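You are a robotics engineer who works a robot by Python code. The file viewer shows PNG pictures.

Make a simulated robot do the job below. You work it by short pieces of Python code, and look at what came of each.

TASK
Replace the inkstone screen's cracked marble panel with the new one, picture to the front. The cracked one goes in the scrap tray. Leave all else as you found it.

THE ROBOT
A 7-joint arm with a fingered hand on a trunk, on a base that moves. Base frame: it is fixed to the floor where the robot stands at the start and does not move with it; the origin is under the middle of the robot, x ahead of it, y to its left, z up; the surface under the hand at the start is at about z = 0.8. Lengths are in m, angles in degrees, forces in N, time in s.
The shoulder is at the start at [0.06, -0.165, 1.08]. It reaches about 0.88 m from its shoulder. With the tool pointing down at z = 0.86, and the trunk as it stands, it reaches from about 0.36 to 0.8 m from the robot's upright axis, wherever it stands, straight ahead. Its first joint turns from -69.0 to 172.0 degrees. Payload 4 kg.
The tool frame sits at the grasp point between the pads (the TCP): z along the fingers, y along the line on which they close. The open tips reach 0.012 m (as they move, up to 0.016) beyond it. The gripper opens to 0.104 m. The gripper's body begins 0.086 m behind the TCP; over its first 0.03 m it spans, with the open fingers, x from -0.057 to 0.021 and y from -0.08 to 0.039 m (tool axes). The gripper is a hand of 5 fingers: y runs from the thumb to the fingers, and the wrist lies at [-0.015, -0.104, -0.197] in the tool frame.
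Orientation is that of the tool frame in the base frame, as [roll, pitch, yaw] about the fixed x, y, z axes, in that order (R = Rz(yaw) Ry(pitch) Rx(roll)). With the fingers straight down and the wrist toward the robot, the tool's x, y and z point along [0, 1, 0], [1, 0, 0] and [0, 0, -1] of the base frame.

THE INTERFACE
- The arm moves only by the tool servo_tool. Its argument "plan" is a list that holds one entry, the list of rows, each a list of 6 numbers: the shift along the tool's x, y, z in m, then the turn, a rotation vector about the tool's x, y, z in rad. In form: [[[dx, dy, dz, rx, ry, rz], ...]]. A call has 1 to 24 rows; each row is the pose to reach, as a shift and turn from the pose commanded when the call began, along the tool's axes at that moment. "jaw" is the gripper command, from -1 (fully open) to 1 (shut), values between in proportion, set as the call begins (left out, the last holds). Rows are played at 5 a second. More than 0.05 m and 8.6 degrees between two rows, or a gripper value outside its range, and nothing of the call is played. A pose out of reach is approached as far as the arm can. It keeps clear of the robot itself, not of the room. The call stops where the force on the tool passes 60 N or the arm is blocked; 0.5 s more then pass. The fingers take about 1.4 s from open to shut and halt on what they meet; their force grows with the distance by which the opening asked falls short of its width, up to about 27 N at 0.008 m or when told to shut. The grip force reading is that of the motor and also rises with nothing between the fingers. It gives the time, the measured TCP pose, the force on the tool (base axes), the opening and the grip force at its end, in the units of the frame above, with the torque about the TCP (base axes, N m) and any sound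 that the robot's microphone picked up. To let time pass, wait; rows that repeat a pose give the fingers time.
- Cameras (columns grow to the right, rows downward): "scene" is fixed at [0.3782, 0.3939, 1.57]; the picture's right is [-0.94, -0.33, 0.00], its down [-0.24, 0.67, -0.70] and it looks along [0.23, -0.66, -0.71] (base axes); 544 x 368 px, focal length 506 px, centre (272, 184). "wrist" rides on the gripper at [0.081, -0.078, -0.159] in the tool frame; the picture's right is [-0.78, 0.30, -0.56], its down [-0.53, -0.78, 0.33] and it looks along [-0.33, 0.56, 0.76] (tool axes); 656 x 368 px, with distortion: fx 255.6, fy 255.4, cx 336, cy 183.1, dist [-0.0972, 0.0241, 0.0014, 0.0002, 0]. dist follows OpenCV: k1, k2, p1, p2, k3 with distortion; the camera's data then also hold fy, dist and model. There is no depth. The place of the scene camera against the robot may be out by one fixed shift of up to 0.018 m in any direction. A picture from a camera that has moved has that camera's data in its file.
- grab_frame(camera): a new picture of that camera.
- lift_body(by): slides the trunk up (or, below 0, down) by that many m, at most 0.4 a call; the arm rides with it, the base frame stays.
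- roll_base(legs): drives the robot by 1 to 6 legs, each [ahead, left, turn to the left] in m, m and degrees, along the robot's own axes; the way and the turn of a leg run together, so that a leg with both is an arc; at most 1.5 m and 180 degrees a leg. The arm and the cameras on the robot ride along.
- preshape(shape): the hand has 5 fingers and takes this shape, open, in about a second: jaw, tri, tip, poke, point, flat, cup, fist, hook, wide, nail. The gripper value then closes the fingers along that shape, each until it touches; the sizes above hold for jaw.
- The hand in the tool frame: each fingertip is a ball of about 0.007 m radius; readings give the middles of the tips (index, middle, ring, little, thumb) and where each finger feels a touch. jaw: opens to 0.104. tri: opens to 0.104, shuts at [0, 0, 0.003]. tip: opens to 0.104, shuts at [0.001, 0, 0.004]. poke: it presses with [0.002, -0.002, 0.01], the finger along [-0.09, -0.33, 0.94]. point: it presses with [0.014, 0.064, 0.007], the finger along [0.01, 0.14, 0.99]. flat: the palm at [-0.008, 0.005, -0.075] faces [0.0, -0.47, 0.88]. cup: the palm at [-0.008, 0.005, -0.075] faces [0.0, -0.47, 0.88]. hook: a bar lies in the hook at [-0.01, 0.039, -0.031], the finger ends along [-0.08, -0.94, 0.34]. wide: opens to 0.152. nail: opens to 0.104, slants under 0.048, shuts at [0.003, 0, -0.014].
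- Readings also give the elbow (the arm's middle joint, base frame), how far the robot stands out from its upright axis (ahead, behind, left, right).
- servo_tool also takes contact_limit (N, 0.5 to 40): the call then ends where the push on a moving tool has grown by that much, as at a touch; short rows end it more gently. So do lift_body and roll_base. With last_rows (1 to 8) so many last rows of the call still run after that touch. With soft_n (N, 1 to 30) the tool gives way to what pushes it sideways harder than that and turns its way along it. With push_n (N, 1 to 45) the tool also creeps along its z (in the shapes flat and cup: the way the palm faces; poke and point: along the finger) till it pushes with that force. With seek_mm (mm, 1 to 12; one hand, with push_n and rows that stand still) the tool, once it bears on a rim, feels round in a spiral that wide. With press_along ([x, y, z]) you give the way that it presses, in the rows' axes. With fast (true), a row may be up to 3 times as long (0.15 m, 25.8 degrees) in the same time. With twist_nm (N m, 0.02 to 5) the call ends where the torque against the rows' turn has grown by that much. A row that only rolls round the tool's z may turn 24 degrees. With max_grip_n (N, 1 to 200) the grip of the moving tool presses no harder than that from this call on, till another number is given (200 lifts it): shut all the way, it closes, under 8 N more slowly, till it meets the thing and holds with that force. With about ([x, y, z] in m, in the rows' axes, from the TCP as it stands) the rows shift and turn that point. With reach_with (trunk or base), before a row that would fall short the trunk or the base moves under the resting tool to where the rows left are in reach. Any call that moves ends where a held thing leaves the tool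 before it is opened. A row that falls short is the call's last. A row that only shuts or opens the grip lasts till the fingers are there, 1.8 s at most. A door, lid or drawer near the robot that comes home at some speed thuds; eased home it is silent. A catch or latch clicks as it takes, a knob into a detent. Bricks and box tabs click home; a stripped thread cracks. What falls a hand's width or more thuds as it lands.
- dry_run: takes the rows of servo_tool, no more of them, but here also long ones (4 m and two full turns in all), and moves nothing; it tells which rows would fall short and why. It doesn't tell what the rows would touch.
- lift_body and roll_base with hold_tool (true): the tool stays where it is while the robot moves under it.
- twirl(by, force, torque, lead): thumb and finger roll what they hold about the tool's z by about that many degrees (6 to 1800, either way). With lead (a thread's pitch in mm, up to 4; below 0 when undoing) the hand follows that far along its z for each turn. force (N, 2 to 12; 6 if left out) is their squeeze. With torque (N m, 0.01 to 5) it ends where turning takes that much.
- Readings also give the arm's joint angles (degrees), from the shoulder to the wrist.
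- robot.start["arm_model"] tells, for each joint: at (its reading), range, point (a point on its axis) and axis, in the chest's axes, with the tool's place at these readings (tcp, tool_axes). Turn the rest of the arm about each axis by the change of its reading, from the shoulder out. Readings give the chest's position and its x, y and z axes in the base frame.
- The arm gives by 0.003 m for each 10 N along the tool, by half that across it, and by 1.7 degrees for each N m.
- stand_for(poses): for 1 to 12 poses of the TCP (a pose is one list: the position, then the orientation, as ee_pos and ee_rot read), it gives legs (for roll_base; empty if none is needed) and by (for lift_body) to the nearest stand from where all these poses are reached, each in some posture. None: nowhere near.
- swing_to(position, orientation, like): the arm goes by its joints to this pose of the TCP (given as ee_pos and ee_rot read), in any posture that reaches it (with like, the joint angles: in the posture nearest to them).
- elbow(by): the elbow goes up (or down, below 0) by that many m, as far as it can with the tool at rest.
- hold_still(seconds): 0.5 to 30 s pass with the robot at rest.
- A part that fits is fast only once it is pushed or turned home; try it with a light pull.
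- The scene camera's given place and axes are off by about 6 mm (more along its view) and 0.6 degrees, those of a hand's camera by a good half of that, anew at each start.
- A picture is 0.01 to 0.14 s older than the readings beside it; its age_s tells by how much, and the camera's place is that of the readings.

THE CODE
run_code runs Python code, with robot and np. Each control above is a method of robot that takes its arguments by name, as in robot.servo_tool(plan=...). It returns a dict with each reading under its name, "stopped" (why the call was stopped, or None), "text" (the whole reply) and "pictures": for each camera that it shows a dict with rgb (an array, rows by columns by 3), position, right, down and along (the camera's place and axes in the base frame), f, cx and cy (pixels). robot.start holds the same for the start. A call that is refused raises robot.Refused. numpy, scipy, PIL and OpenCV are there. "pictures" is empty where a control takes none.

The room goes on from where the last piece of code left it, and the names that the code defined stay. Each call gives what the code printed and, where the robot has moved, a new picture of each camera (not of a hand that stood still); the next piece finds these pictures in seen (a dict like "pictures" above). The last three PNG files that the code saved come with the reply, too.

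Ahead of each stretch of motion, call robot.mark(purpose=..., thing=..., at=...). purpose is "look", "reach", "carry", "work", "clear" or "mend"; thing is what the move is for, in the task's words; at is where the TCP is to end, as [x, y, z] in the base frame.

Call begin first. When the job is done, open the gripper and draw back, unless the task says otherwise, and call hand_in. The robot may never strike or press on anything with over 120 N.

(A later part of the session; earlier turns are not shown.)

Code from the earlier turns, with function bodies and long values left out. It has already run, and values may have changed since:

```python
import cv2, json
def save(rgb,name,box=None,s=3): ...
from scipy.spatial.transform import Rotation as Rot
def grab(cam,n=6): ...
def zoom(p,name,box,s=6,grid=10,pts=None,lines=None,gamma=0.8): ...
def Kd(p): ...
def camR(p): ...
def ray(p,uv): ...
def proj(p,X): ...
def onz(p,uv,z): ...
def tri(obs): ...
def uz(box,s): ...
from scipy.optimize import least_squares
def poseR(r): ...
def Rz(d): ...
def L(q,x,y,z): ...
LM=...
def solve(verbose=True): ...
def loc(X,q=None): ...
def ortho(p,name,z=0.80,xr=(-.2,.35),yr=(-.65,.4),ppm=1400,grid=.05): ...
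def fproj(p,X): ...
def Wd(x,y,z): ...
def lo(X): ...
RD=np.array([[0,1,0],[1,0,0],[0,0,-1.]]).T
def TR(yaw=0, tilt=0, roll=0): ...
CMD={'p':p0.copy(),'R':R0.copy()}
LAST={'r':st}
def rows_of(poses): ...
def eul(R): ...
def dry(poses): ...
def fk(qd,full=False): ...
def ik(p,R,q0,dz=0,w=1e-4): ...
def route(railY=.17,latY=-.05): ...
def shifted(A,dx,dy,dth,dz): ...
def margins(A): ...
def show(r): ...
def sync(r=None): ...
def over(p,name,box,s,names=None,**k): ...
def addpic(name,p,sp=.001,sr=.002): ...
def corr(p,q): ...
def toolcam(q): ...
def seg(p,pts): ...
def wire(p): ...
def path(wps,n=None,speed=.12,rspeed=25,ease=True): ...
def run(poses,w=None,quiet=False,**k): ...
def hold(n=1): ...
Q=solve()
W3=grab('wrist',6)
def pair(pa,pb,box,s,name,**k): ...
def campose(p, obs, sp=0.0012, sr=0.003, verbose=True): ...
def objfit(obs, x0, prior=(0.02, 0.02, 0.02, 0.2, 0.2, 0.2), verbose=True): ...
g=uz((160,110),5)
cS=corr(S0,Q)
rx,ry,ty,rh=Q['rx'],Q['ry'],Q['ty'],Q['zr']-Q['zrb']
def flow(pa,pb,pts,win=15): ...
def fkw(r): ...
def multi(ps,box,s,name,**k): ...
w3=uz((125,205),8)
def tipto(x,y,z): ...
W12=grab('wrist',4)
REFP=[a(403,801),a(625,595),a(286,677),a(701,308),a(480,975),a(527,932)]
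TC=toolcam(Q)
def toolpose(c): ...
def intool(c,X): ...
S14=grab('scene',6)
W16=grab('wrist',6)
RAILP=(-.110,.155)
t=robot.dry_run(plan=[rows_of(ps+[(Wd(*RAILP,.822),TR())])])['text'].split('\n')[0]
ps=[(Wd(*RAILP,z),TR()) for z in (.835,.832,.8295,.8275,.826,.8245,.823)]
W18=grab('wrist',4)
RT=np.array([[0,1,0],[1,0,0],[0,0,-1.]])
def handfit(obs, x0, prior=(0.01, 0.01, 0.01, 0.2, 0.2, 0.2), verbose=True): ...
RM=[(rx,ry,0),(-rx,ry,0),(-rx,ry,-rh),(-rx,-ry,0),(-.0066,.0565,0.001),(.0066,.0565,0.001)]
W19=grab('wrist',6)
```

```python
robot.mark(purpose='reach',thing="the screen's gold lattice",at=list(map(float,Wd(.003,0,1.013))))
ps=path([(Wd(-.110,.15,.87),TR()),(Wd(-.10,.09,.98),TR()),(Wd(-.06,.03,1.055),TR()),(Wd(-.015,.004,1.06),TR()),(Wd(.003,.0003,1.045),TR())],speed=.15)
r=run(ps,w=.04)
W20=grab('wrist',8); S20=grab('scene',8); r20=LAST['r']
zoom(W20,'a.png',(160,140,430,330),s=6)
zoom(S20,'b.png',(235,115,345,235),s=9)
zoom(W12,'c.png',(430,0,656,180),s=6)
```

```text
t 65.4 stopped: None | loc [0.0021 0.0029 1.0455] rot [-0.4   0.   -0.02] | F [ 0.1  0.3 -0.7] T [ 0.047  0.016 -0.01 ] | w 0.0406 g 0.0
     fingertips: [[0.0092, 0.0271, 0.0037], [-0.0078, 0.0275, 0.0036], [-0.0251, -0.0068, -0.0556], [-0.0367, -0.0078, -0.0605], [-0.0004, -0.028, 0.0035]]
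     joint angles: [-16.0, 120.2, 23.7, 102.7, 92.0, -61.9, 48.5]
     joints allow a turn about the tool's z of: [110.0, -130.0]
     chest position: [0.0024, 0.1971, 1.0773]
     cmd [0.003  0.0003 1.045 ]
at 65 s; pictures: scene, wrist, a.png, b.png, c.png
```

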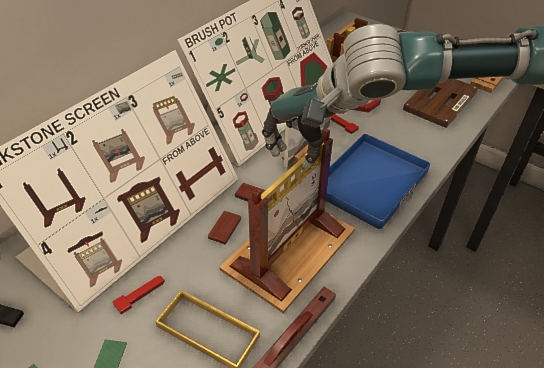

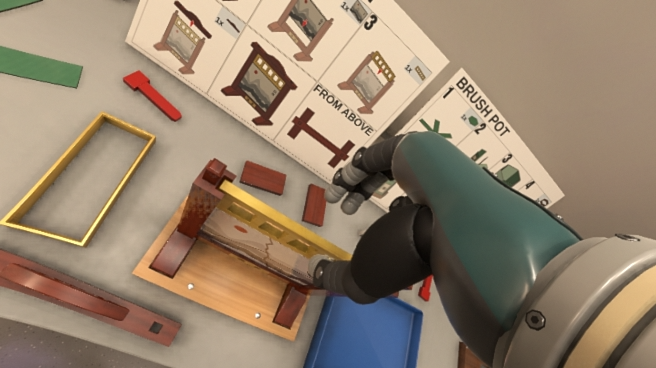

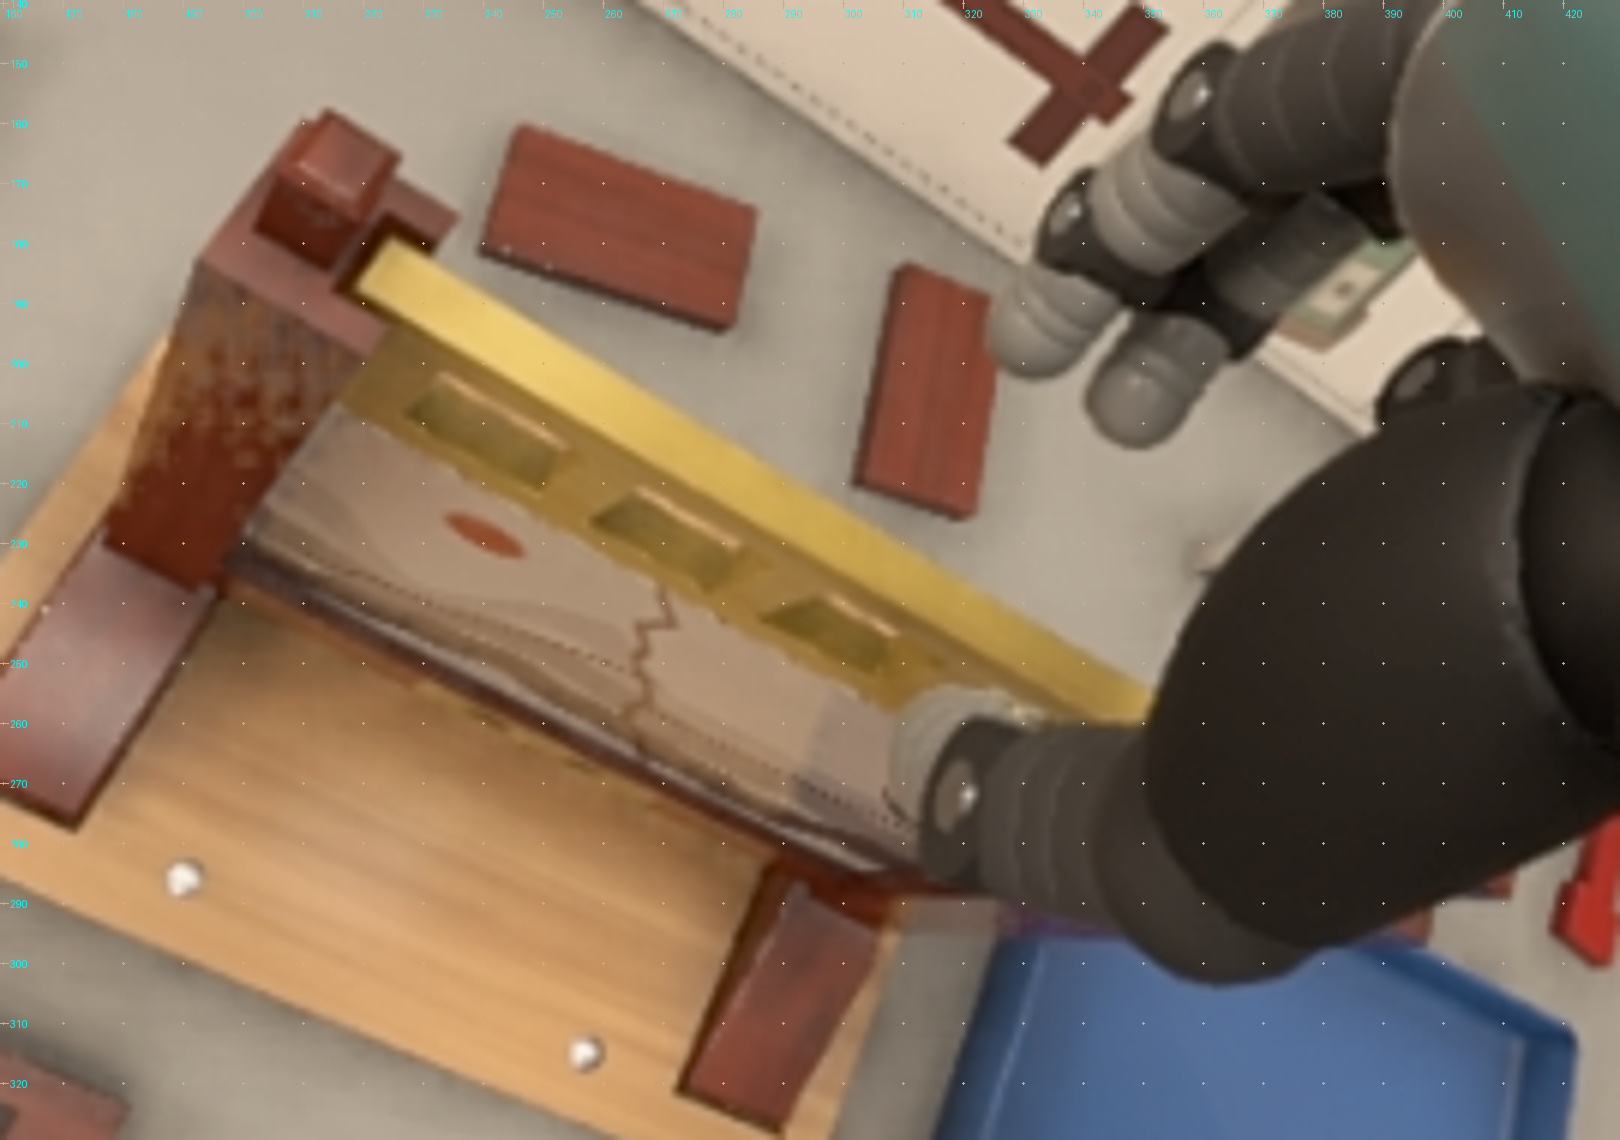

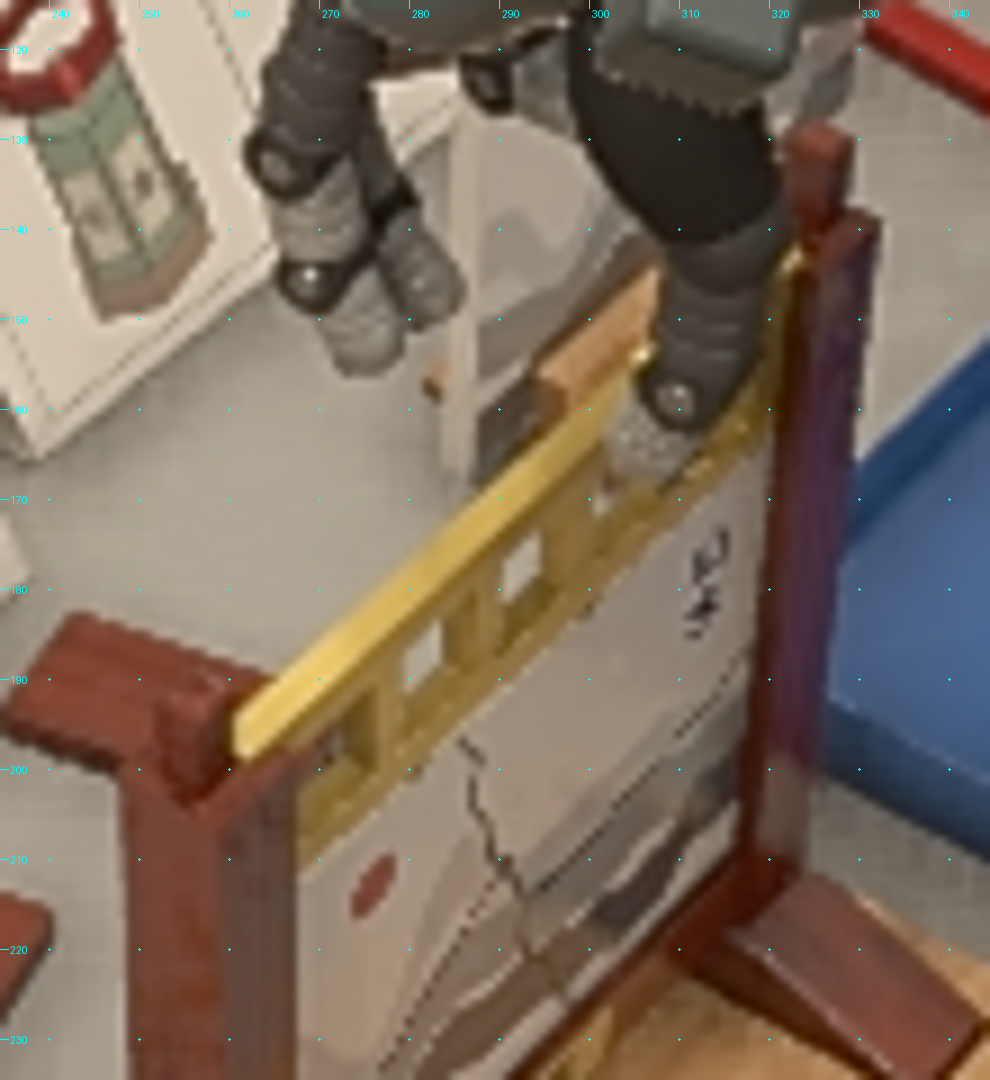

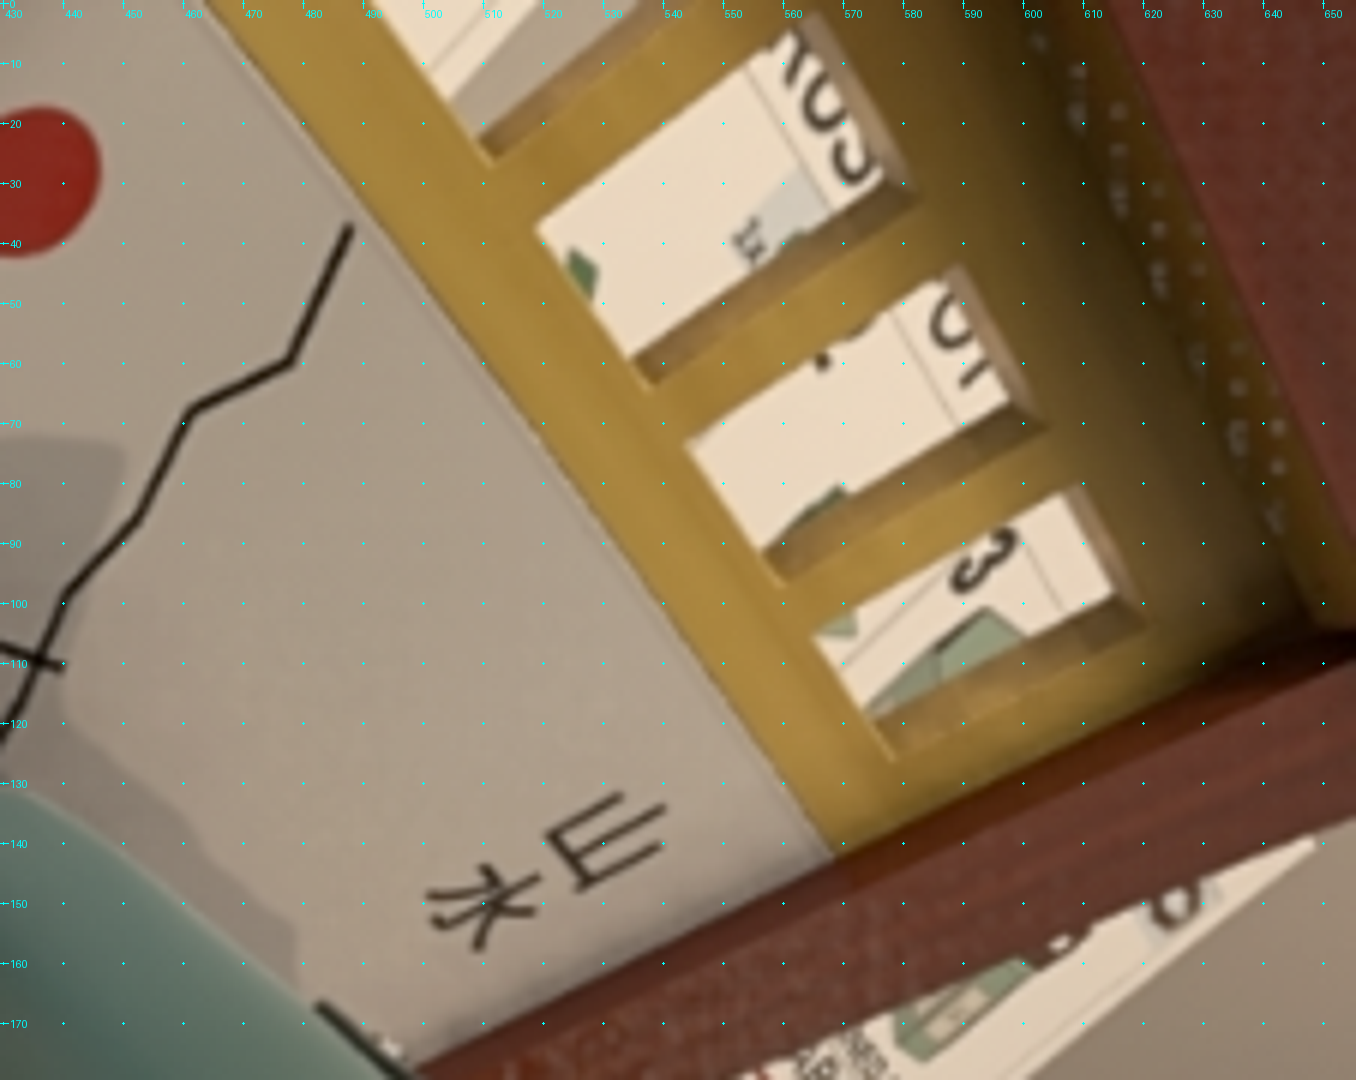

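```python
w20=uz((160,140),6); s20=uz((235,115),9)
# board corners by flow from an earlier near-identical view
def boardcam(p,ref,refpts,verbose=False):
    names=[n for n,_ in refpts]; U=np.array([u for _,u in refpts],float)
    c0=corr(p,Q); guess=proj(c0,[LM[n](Q) for n in names])
    ga=cv2.cvtColor(ref['rgb'],cv2.COLOR_RGB2GRAY); gb=cv2.cvtColor(p['rgb'],cv2.COLOR_RGB2GRAY)
    n_,s_,er=cv2.calcOpticalFlowPyrLK(ga,gb,U.astype(np.float32).reshape(-1,1,2),guess.astype(np.float32).reshape(-1,1,2),winSize=(11,11),maxLevel=1,criteria=(3,50,.001),flags=cv2.OPTFLOW_USE_INITIAL_FLOW)
    n_=n_.reshape(-1,2); ok=np.linalg.norm(n_-guess,axis=1)<5
    return campose(p,[(n,u) for n,u,o in zip(names,n_,ok) if o],verbose=verbose)
BREF=[('screwL',w3(555,629)),('screwR',w3(1102,870)),('boardFL',w3(71,518)),('boardFR',w3(1401,1086)),('footLL',w3(212,476)),('footLR',w3(410,566)),('footRL',w3(1226,927)),('footRR',w3(1375,986))]
cW20=boardcam(W20,W3,BREF,True)
def onx(c,uv,X0):
    o,v=ray(c,uv); o=loc(o); v=Rz(-Q['psi'])@v; return o+v*(X0-o[0])/v[0]
print('lat back-left',loc(tri([(cW20,w20(389,235)),(cS,s20(235,712))])[0]),'front-left',loc(tri([(cW20,w20(355,288)),(cS,s20(247,760))])[0]))
print('post front-outer',loc(tri([(cW20,w20(200,258)),(cS,s20(213,830))])[0]))
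for n,u in dict(latB=(389,235),latF=(355,288),latF2=(1060,712),latB2=(1150,688),gB=(385,215),gF=(335,292),gBi=(437,238),pFo=(200,258),pFi=(368,355),pBi=(458,216),pBo=(305,122)).items():
    print(n,loc(onz(cW20,w20(*u),1.0171)))
for n,u in dict(w1TL=(441,372),w1TR=(570,445),w1BL=(405,415),w2TL=(640,485),w3TL=(835,593),w3TR=(902,632),w3BL=(763,620),latbot=(620,566)).items(): print(n,onx(cW20,w20(*u),-.003))
p,R=toolpose(cW20); print('tool by vision',loc(p),'reading',lo(r20['ee_pos']))
zoom(W20,'a.png',(188,152,248,212),s=18,grid=0,gamma=.55)
```

```text
cam shift [-0.     -0.0006 -0.0004 -0.001  -0.0002  0.001 ] res [-0.1  0.4  0.3  0.5  0.3  0.2 -0.3 -0.3  0.2 -0.3 -0.5 -0.2  0.2 -0.  -0.1 -0.2]
lat back-left [-0.0001  0.0855  1.0259] front-left [-0.0033  0.0855  1.0159]
post front-outer [-0.0093  0.1016  1.0159]
latB [0.0038 0.0856 1.0171]
latF [-0.0042  0.0854  1.0171]
latF2 [-0.0061 -0.0229  1.0171]
latB2 [ 0.0039 -0.0362  1.0171]
gB [0.0057 0.0873 1.0171]
gF [-0.0058  0.087   1.0171]
gBi [0.0067 0.0808 1.0171]
pFo [-0.0106  0.1012  1.0171]
pFi [-0.0104  0.08    1.0171]
pBi [0.0107 0.0801 1.0171]
pBo [0.0106 0.1011 1.0171]
w1TL [-0.003   0.0711  1.0044]
w1TR [-0.003   0.0523  1.0051]
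w1BL [-0.003   0.0708  0.9829]
w2TL [-0.003   0.0417  1.0052]
w3TL [-0.003   0.0108  1.0064]
w3TR [-0.003  -0.0009  1.006 ]
w3BL [-0.003   0.0104  0.9814]
latbot [-0.003   0.0314  0.9709]
tool by vision [0.0031 0.0027 1.0442] reading [0.0021 0.0029 1.0455]
at 65 s; pictures: a.png
```

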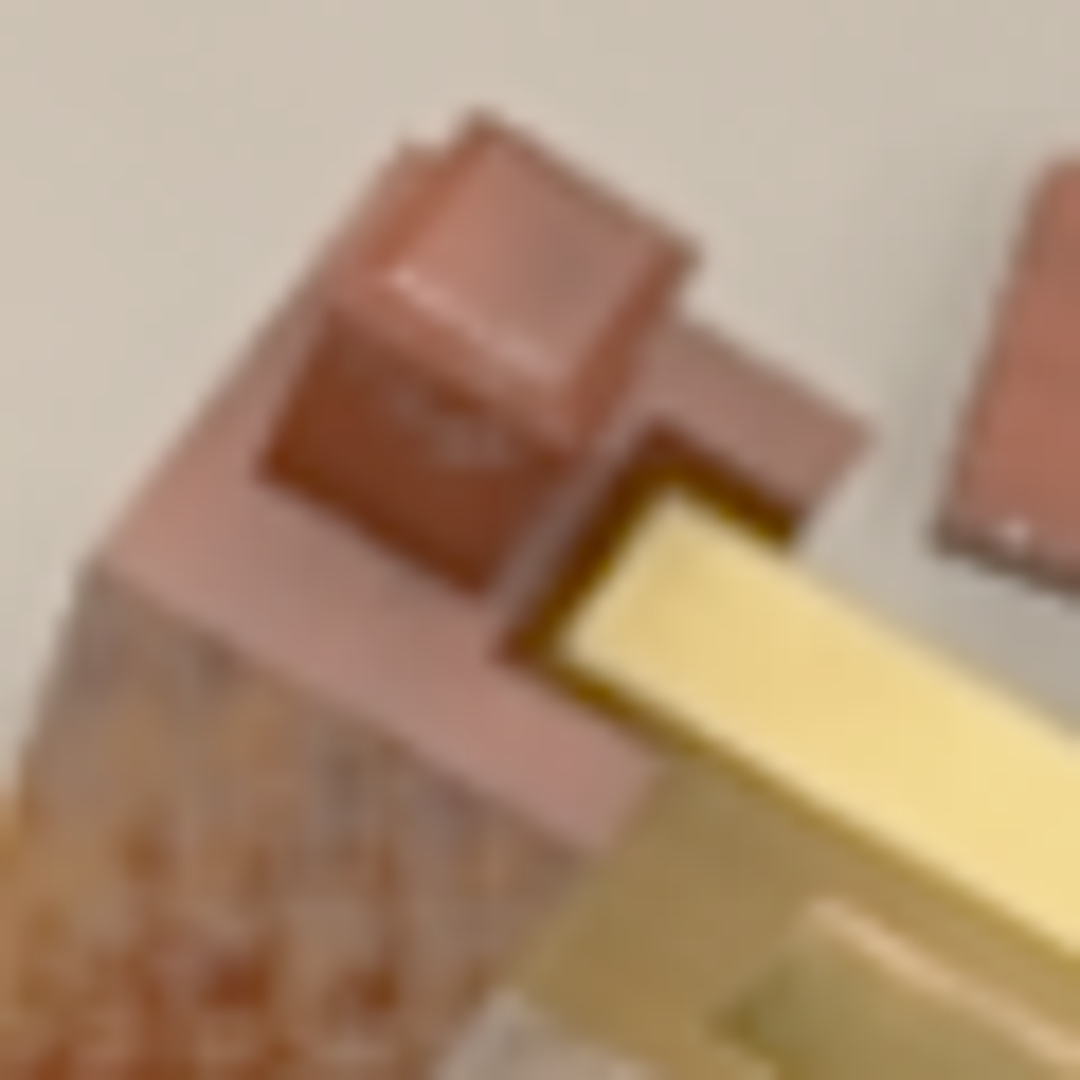

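```python
LATP=(.0027,-.0022)
r=run(path([(Wd(*LATP,1.0133),TR())],speed=.05),w=.024,quiet=True)
r=run(hold(3),w=0,max_grip_n=5)
W21=grab('wrist',6); S21=grab('scene',6); r21=LAST['r']; LAT_SEAT=(CMD['p'].copy(),CMD['R'].copy())
cW21=boardcam(W21,W3,BREF,True); p,R=toolpose(cW21); print('tool by vision',loc(p),Rot.from_matrix(Rz(-Q['psi'])@R@RD.T).as_rotvec(degrees=True).round(2))
zoom(W21,'a.png',(160,120,450,320),s=5.5)
```

```text
t 68.4 stopped: None | loc [0.0036 0.0003 1.0144] rot [-0.3  -0.1  -0.02] | F [0.3 0.1 0. ] T [0.041 0.003 0.   ] | w 0.0035 g 4.7
     mean force: [0.39, -0.05, 0.12]
     fingertips: [[0.009, 0.0078, 0.0036], [-0.0087, 0.0073, 0.0049], [-0.0248, -0.0066, -0.0594], [-0.0363, -0.0079, -0.0664], [-0.0001, -0.0112, 0.0034]]
     touch: [[0.0094, 0.0031, 0.0044], [-0.0089, 0.0039, 0.0048], -, -, [0.0, -0.0048, 0.0032]]
     joint angles: [-17.3, 118.3, 21.6, 105.1, 87.9, -59.2, 51.2]
     joints allow a turn about the tool's z of: [130.0, -140.0]
     chest position: [0.0023, 0.1971, 1.0773]
     cmd [ 0.0027 -0.0022  1.0133]
cam shift [-0.0002  0.0003  0.0002  0.0005  0.0004  0.0004] res [-0.1  0.4  0.3  0.5  0.3  0.2 -0.2 -0.2  0.  -0.4 -0.6 -0.2  0.4  0.  -0.1 -0.3]
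tool by vision [ 0.0036 -0.0001  1.0126] [-0.34  0.01  0.06]
at 68 s; pictures: scene, wrist, a.png
```

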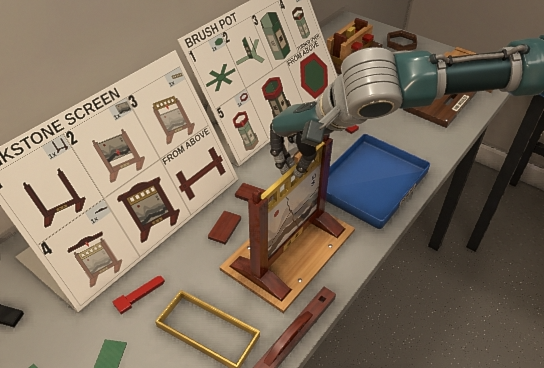

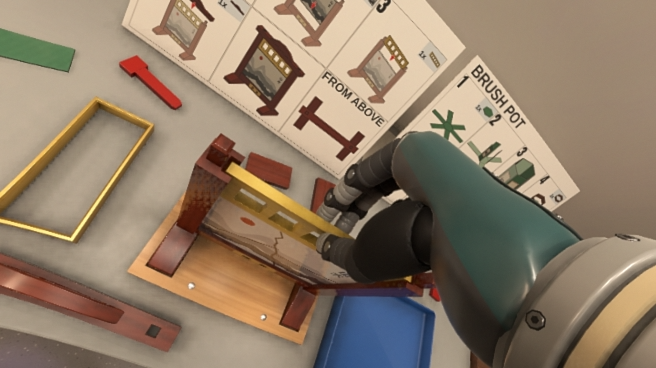

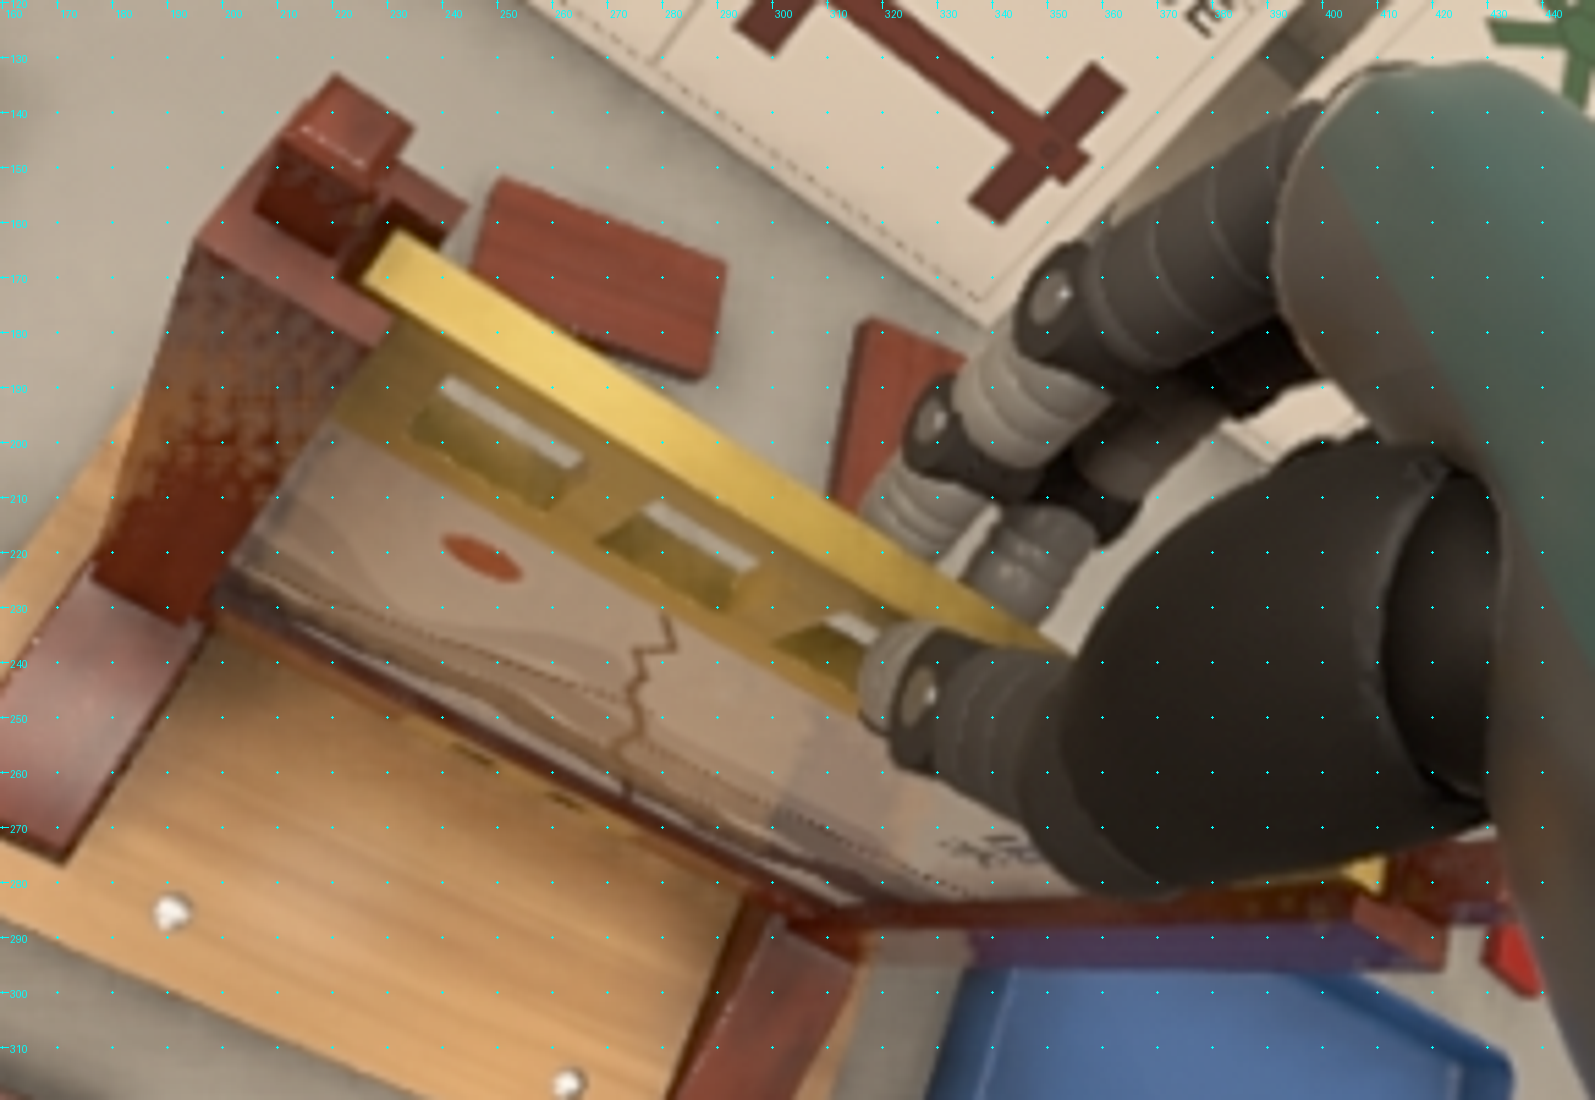

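```python
robot.mark(purpose='work',thing="the screen's gold lattice",at=list(map(float,Wd(*LATP,1.069))))
ps=[(Wd(LATP[0]+.0002,LATP[1],1.0133+dz),TR()) for dz in (.002,.006,.011,.016,.021,.026,.031,.036,.041,.046,.051,.056)]
r=run(ps,contact_limit=2.5)
W22=grab('wrist',6); S22=grab('scene',6); r22=LAST['r']
print(flow(S14,S22,REFP[:2]+REFP[4:],9).round(2))
zoom(W22,'a.png',(160,120,450,320),s=5.5)
zoom(S22,'b.png',(235,100,345,235),s=8)
```

```text
t 71.3 stopped: None | loc [0.003  0.0006 1.0694] rot [-0.3  -0.1  -0.02] | F [-0.9  0.4 -0.5] T [-0.013  0.006  0.   ] | w 0.0016 g 5.0
     fingertips: [[0.009, 0.0078, 0.0036], [-0.0087, 0.0075, 0.0042], [-0.0242, -0.0047, -0.0644], [-0.0369, -0.0057, -0.0693], [-0.0007, -0.0113, 0.003]]
     touch: [[0.0093, 0.002, 0.0039], [-0.0096, 0.0033, 0.0042], -, -, [0.0002, -0.0052, 0.0029]]
     joint angles: [-14.5, 121.2, 24.8, 100.6, 94.8, -64.1, 46.0]
     joints allow a turn about the tool's z of: [110.0, -130.0]
     chest position: [0.0021, 0.1972, 1.0773]
     cmd [ 0.0029 -0.0022  1.0693]
[[ -6.37 -15.67]
 [  0.7  -18.52]
 [  0.04   0.09]
 [  0.05  -0.05]]
at 71 s; pictures: scene, wrist, a.png, b.png
```

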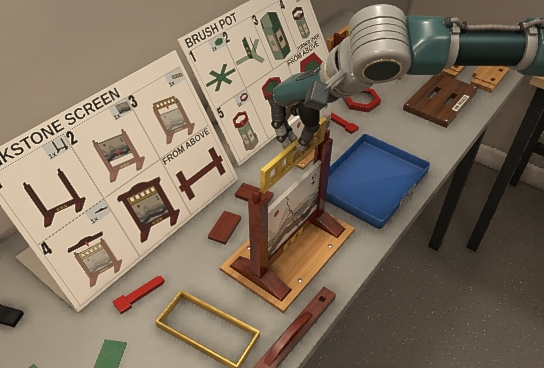

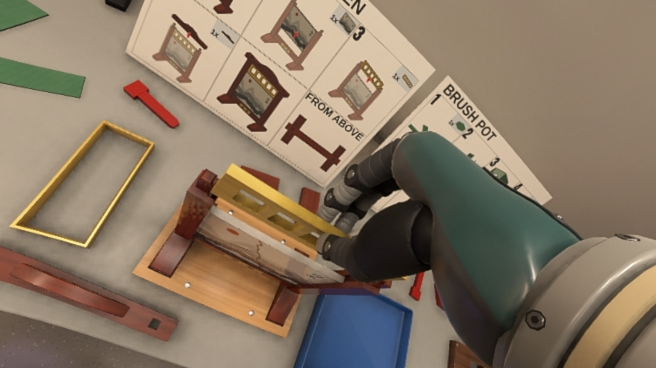

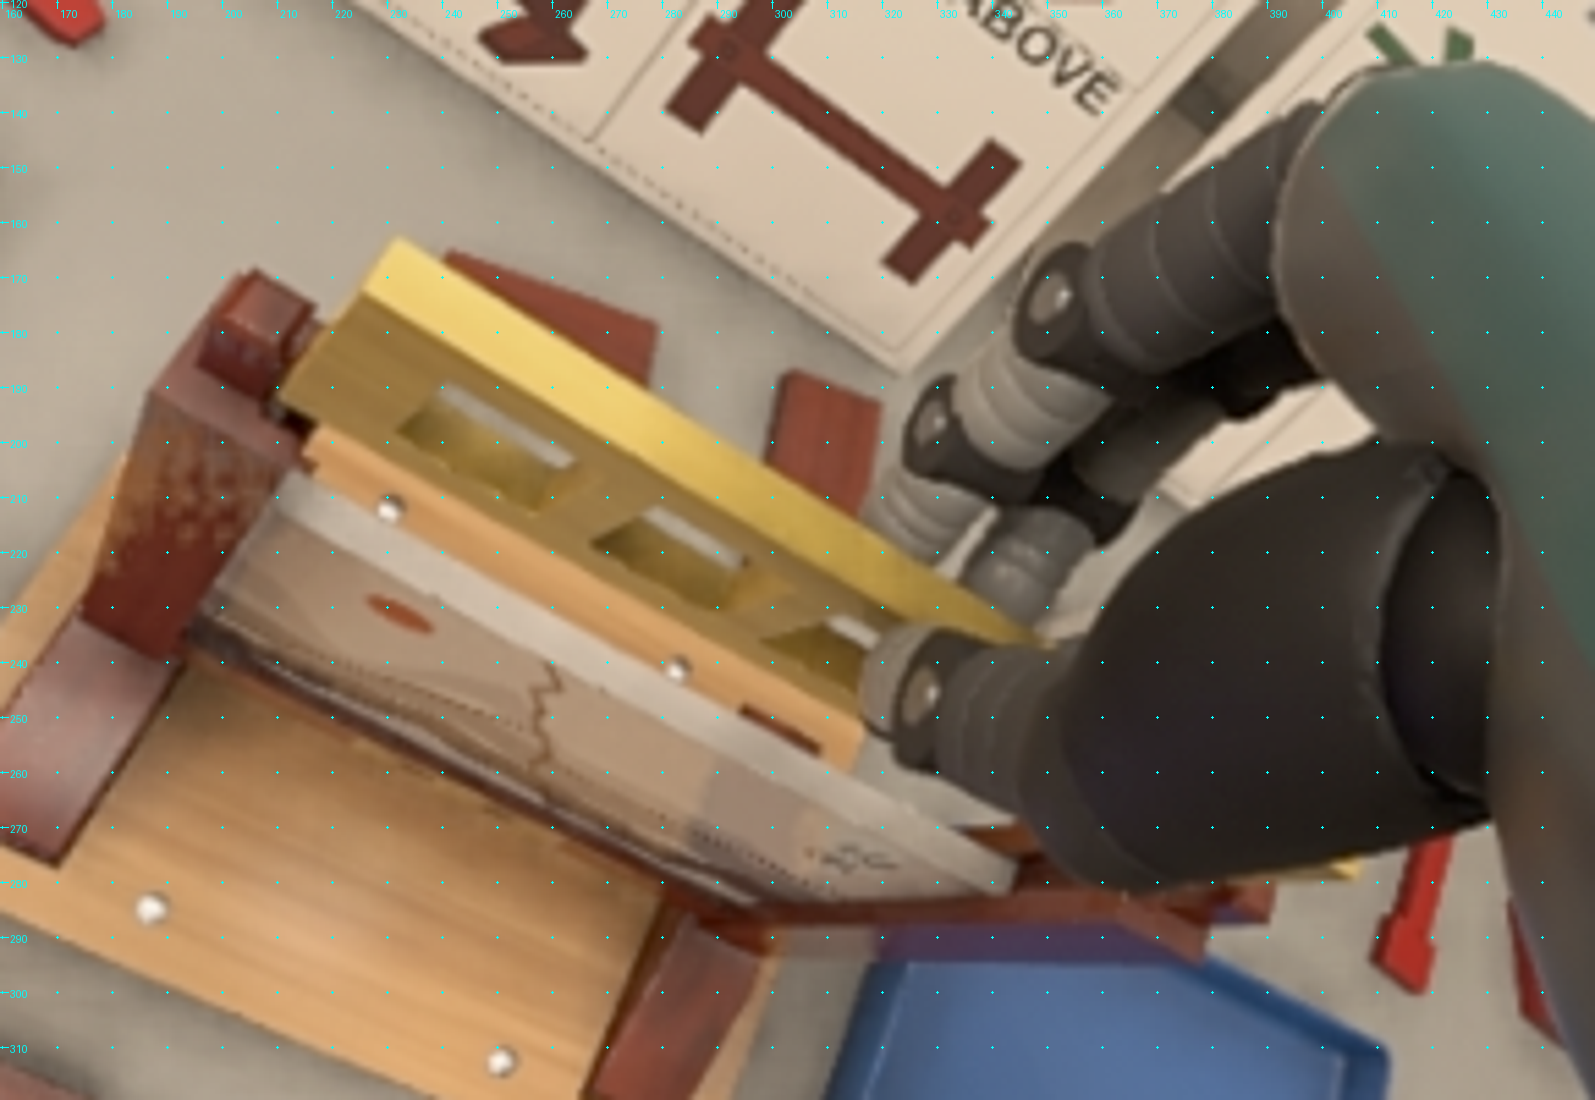

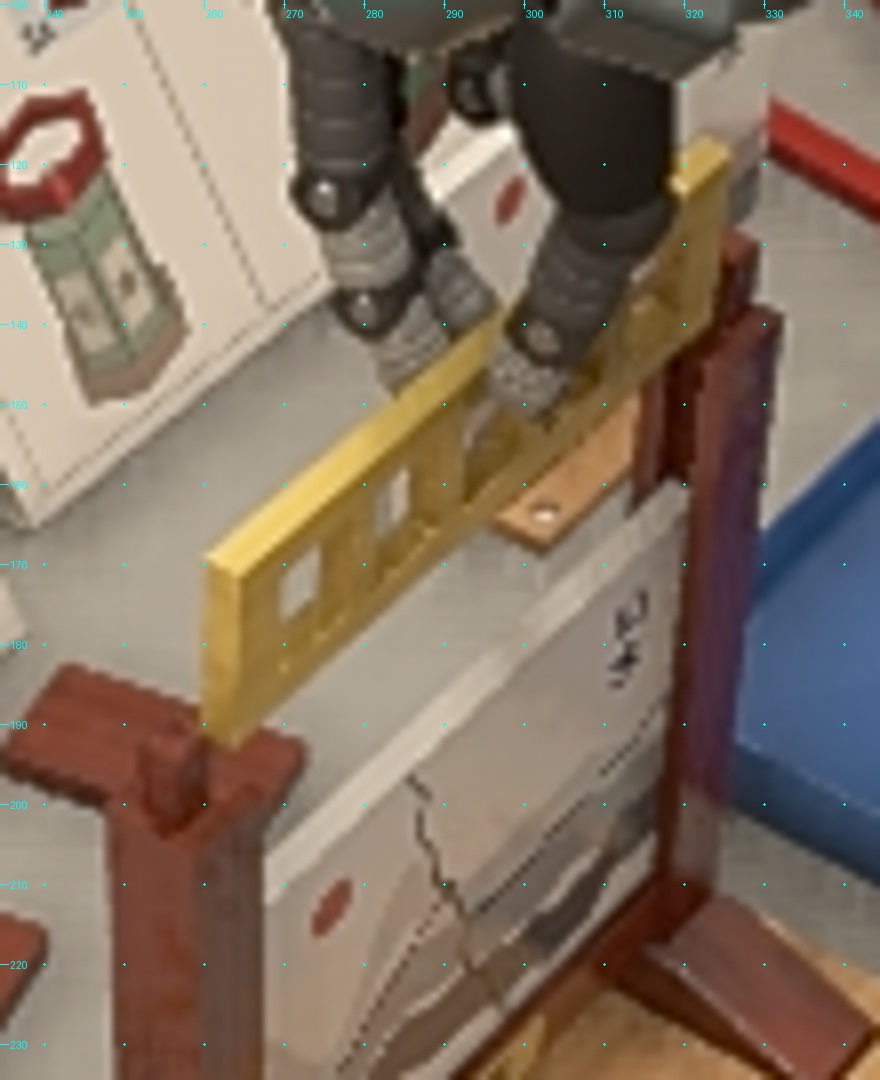

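```python
w22=uz((160,120),5.5); s22=uz((235,100),8)
cW22=boardcam(W22,W3,BREF,True)
hw,ht,lh=.0855,.004,.0445
xl=objfit([(cW22,(ht,hw,0),w22(398,236),.4),(cW22,(-ht,hw,0),w22(361,290),.4),(cW22,(-ht,hw,-lh+.003),w22(279,399),.6),(cW22,(-ht,-hw,0),w22(1358,878),.6),
 (cS,(ht,hw,0),s22(205,558),.5),(cS,(-ht,hw,0),s22(243,577),.5),(cS,(-ht,hw,-lh+.003),s22(241,738),.7),(cS,(ht,hw,-lh+.003),s22(205,722),.7),(cS,(ht,-hw,0),s22(700,138),.5),(cS,(-ht,-hw,0),s22(730,153),.5),(cS,(-ht,-hw,-lh+.003),s22(717,316),.7)],[0,0,1.07,0,0,0])
p,R=toolpose(cW22); print('tool by vision',loc(p))
print(flow(W21,W22,[w22(398,236),w22(361,290),w22(440,385),w22(415,425),w22(650,505),w22(600,543)],7).round(2))
zoom(S22,'a.png',(250,160,280,205),s=22,grid=0,gamma=.6)
zoom(W22,'b.png',(195,155,255,215),s=16,grid=0,gamma=.6)
```

```text
cam shift [-0.0003  0.0005 -0.0007  0.002   0.0005 -0.0006] res [-0.1  0.4  0.4  0.5  0.3  0.3 -0.5 -0.3  0.1 -0.4 -0.5 -0.2  0.2 -0.  -0.1 -0.1]
pos [-0.0002 -0.0016  1.0691] ± [0.0003 0.0001 0.0004] rot [3.39 0.49 2.17] ± [0.25 0.58 0.17] 
 res [ 0.  -0.4  0.8  0.1 -0.9 -0.7  0.9 -0.5  1.1  0.5  0.6  0.2 -0.4  1.6 -0.2  1.2  0.4  0.4  1.2  0.1 -0.7 -0.1]
tool by vision [ 0.0023 -0.0006  1.0682]
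[[-253.13  -48.7 ]
 [-248.95  -80.99]
 [ -24.15   -4.33]
 [ -36.23   -8.74]
 [  -0.16    0.79]
 [ -36.13  -20.49]]
at 71 s; pictures: a.png, b.png
```

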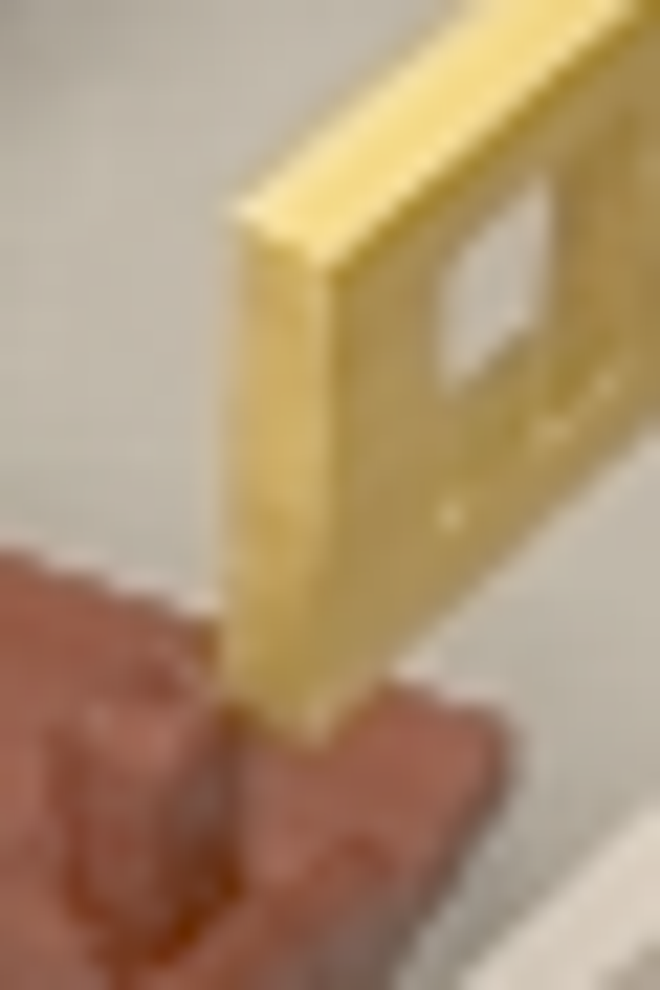

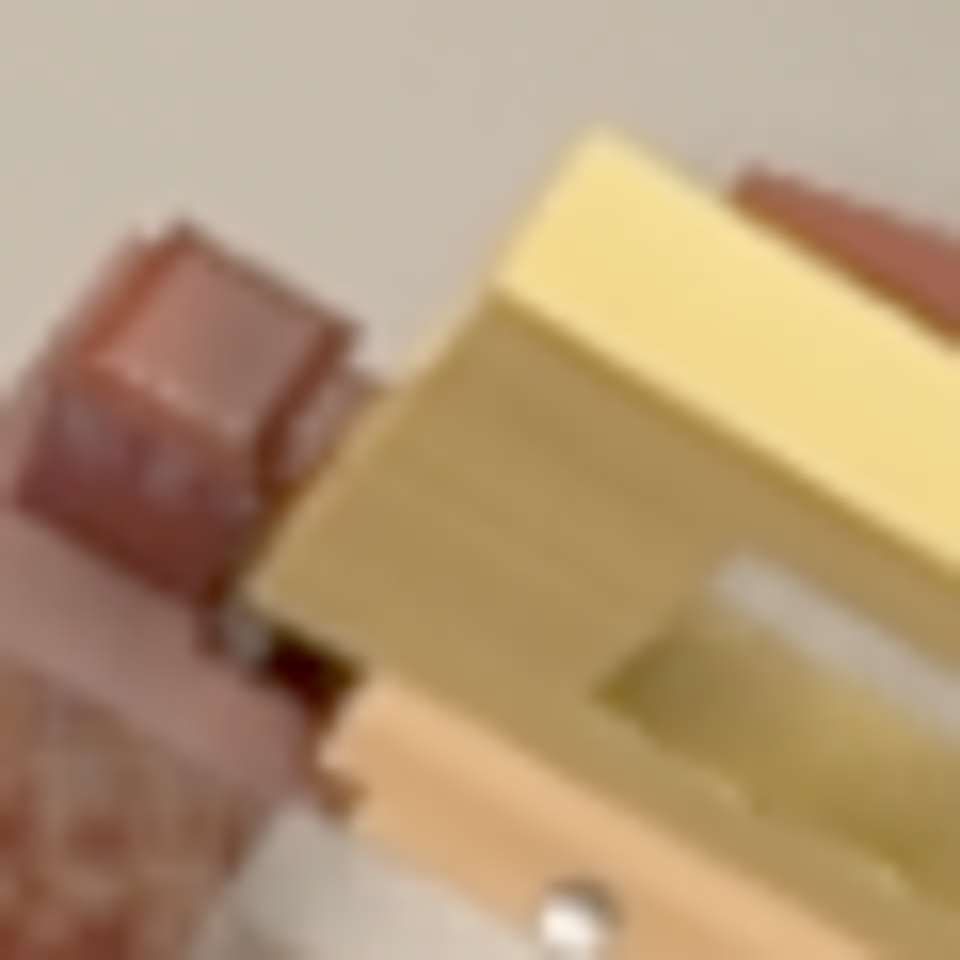

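```python
LATT=(-.089,-.050); RL=TR(roll=-3,yaw=-2)
ps=path([(Wd(.002,-.002,1.084),TR(roll=-1)),(Wd(-.04,-.008,1.085),RL),(Wd(-.085,-.03,1.01),RL),(Wd(-.089,-.046,.92),RL),(Wd(*LATT,.856),RL)],speed=.12)
t=robot.dry_run(plan=[rows_of(ps+[(Wd(*LATT,.84),RL)])])['text'].split('\n')[0]; print(t,len(ps))
if t.startswith('every'):
    robot.mark(purpose='carry',thing="the screen's gold lattice",at=list(map(float,Wd(*LATT,.845))))
    r=run(ps)
    W23=grab('wrist',6); S23=grab('scene',6); r23=LAST['r']
    zoom(W23,'a.png',(160,120,450,320),s=5.5)
    zoom(S23,'b.png',(290,200,400,320),s=8)
```

```text
every row is in reach 16
t 75.6 stopped: None | loc [-0.0881 -0.0479  0.8563] rot [-3.2  -0.04 -2.11] | F [-0.1 -0.1 -0.7] T [0.009 0.035 0.02 ] | w 0.0015 g 4.3
     fingertips: [[0.009, 0.0078, 0.0036], [-0.0084, 0.0079, 0.0049], [-0.0242, -0.0047, -0.0644], [-0.0369, -0.0057, -0.0693], [-0.0007, -0.0113, 0.003]]
     touch: [[0.0095, 0.0034, 0.0047], [-0.0085, 0.0033, 0.0039], -, -, [0.0004, -0.0041, 0.0034]]
     joint angles: [22.9, 99.8, -33.2, 126.9, 55.1, -59.8, 65.7]
     joints allow a turn about the tool's z of: [50.0, -220.0]
     chest position: [0.0013, 0.1967, 1.0784]
     cmd [-0.089 -0.05   0.856]
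at 76 s; pictures: scene, wrist, a.png, b.png
```

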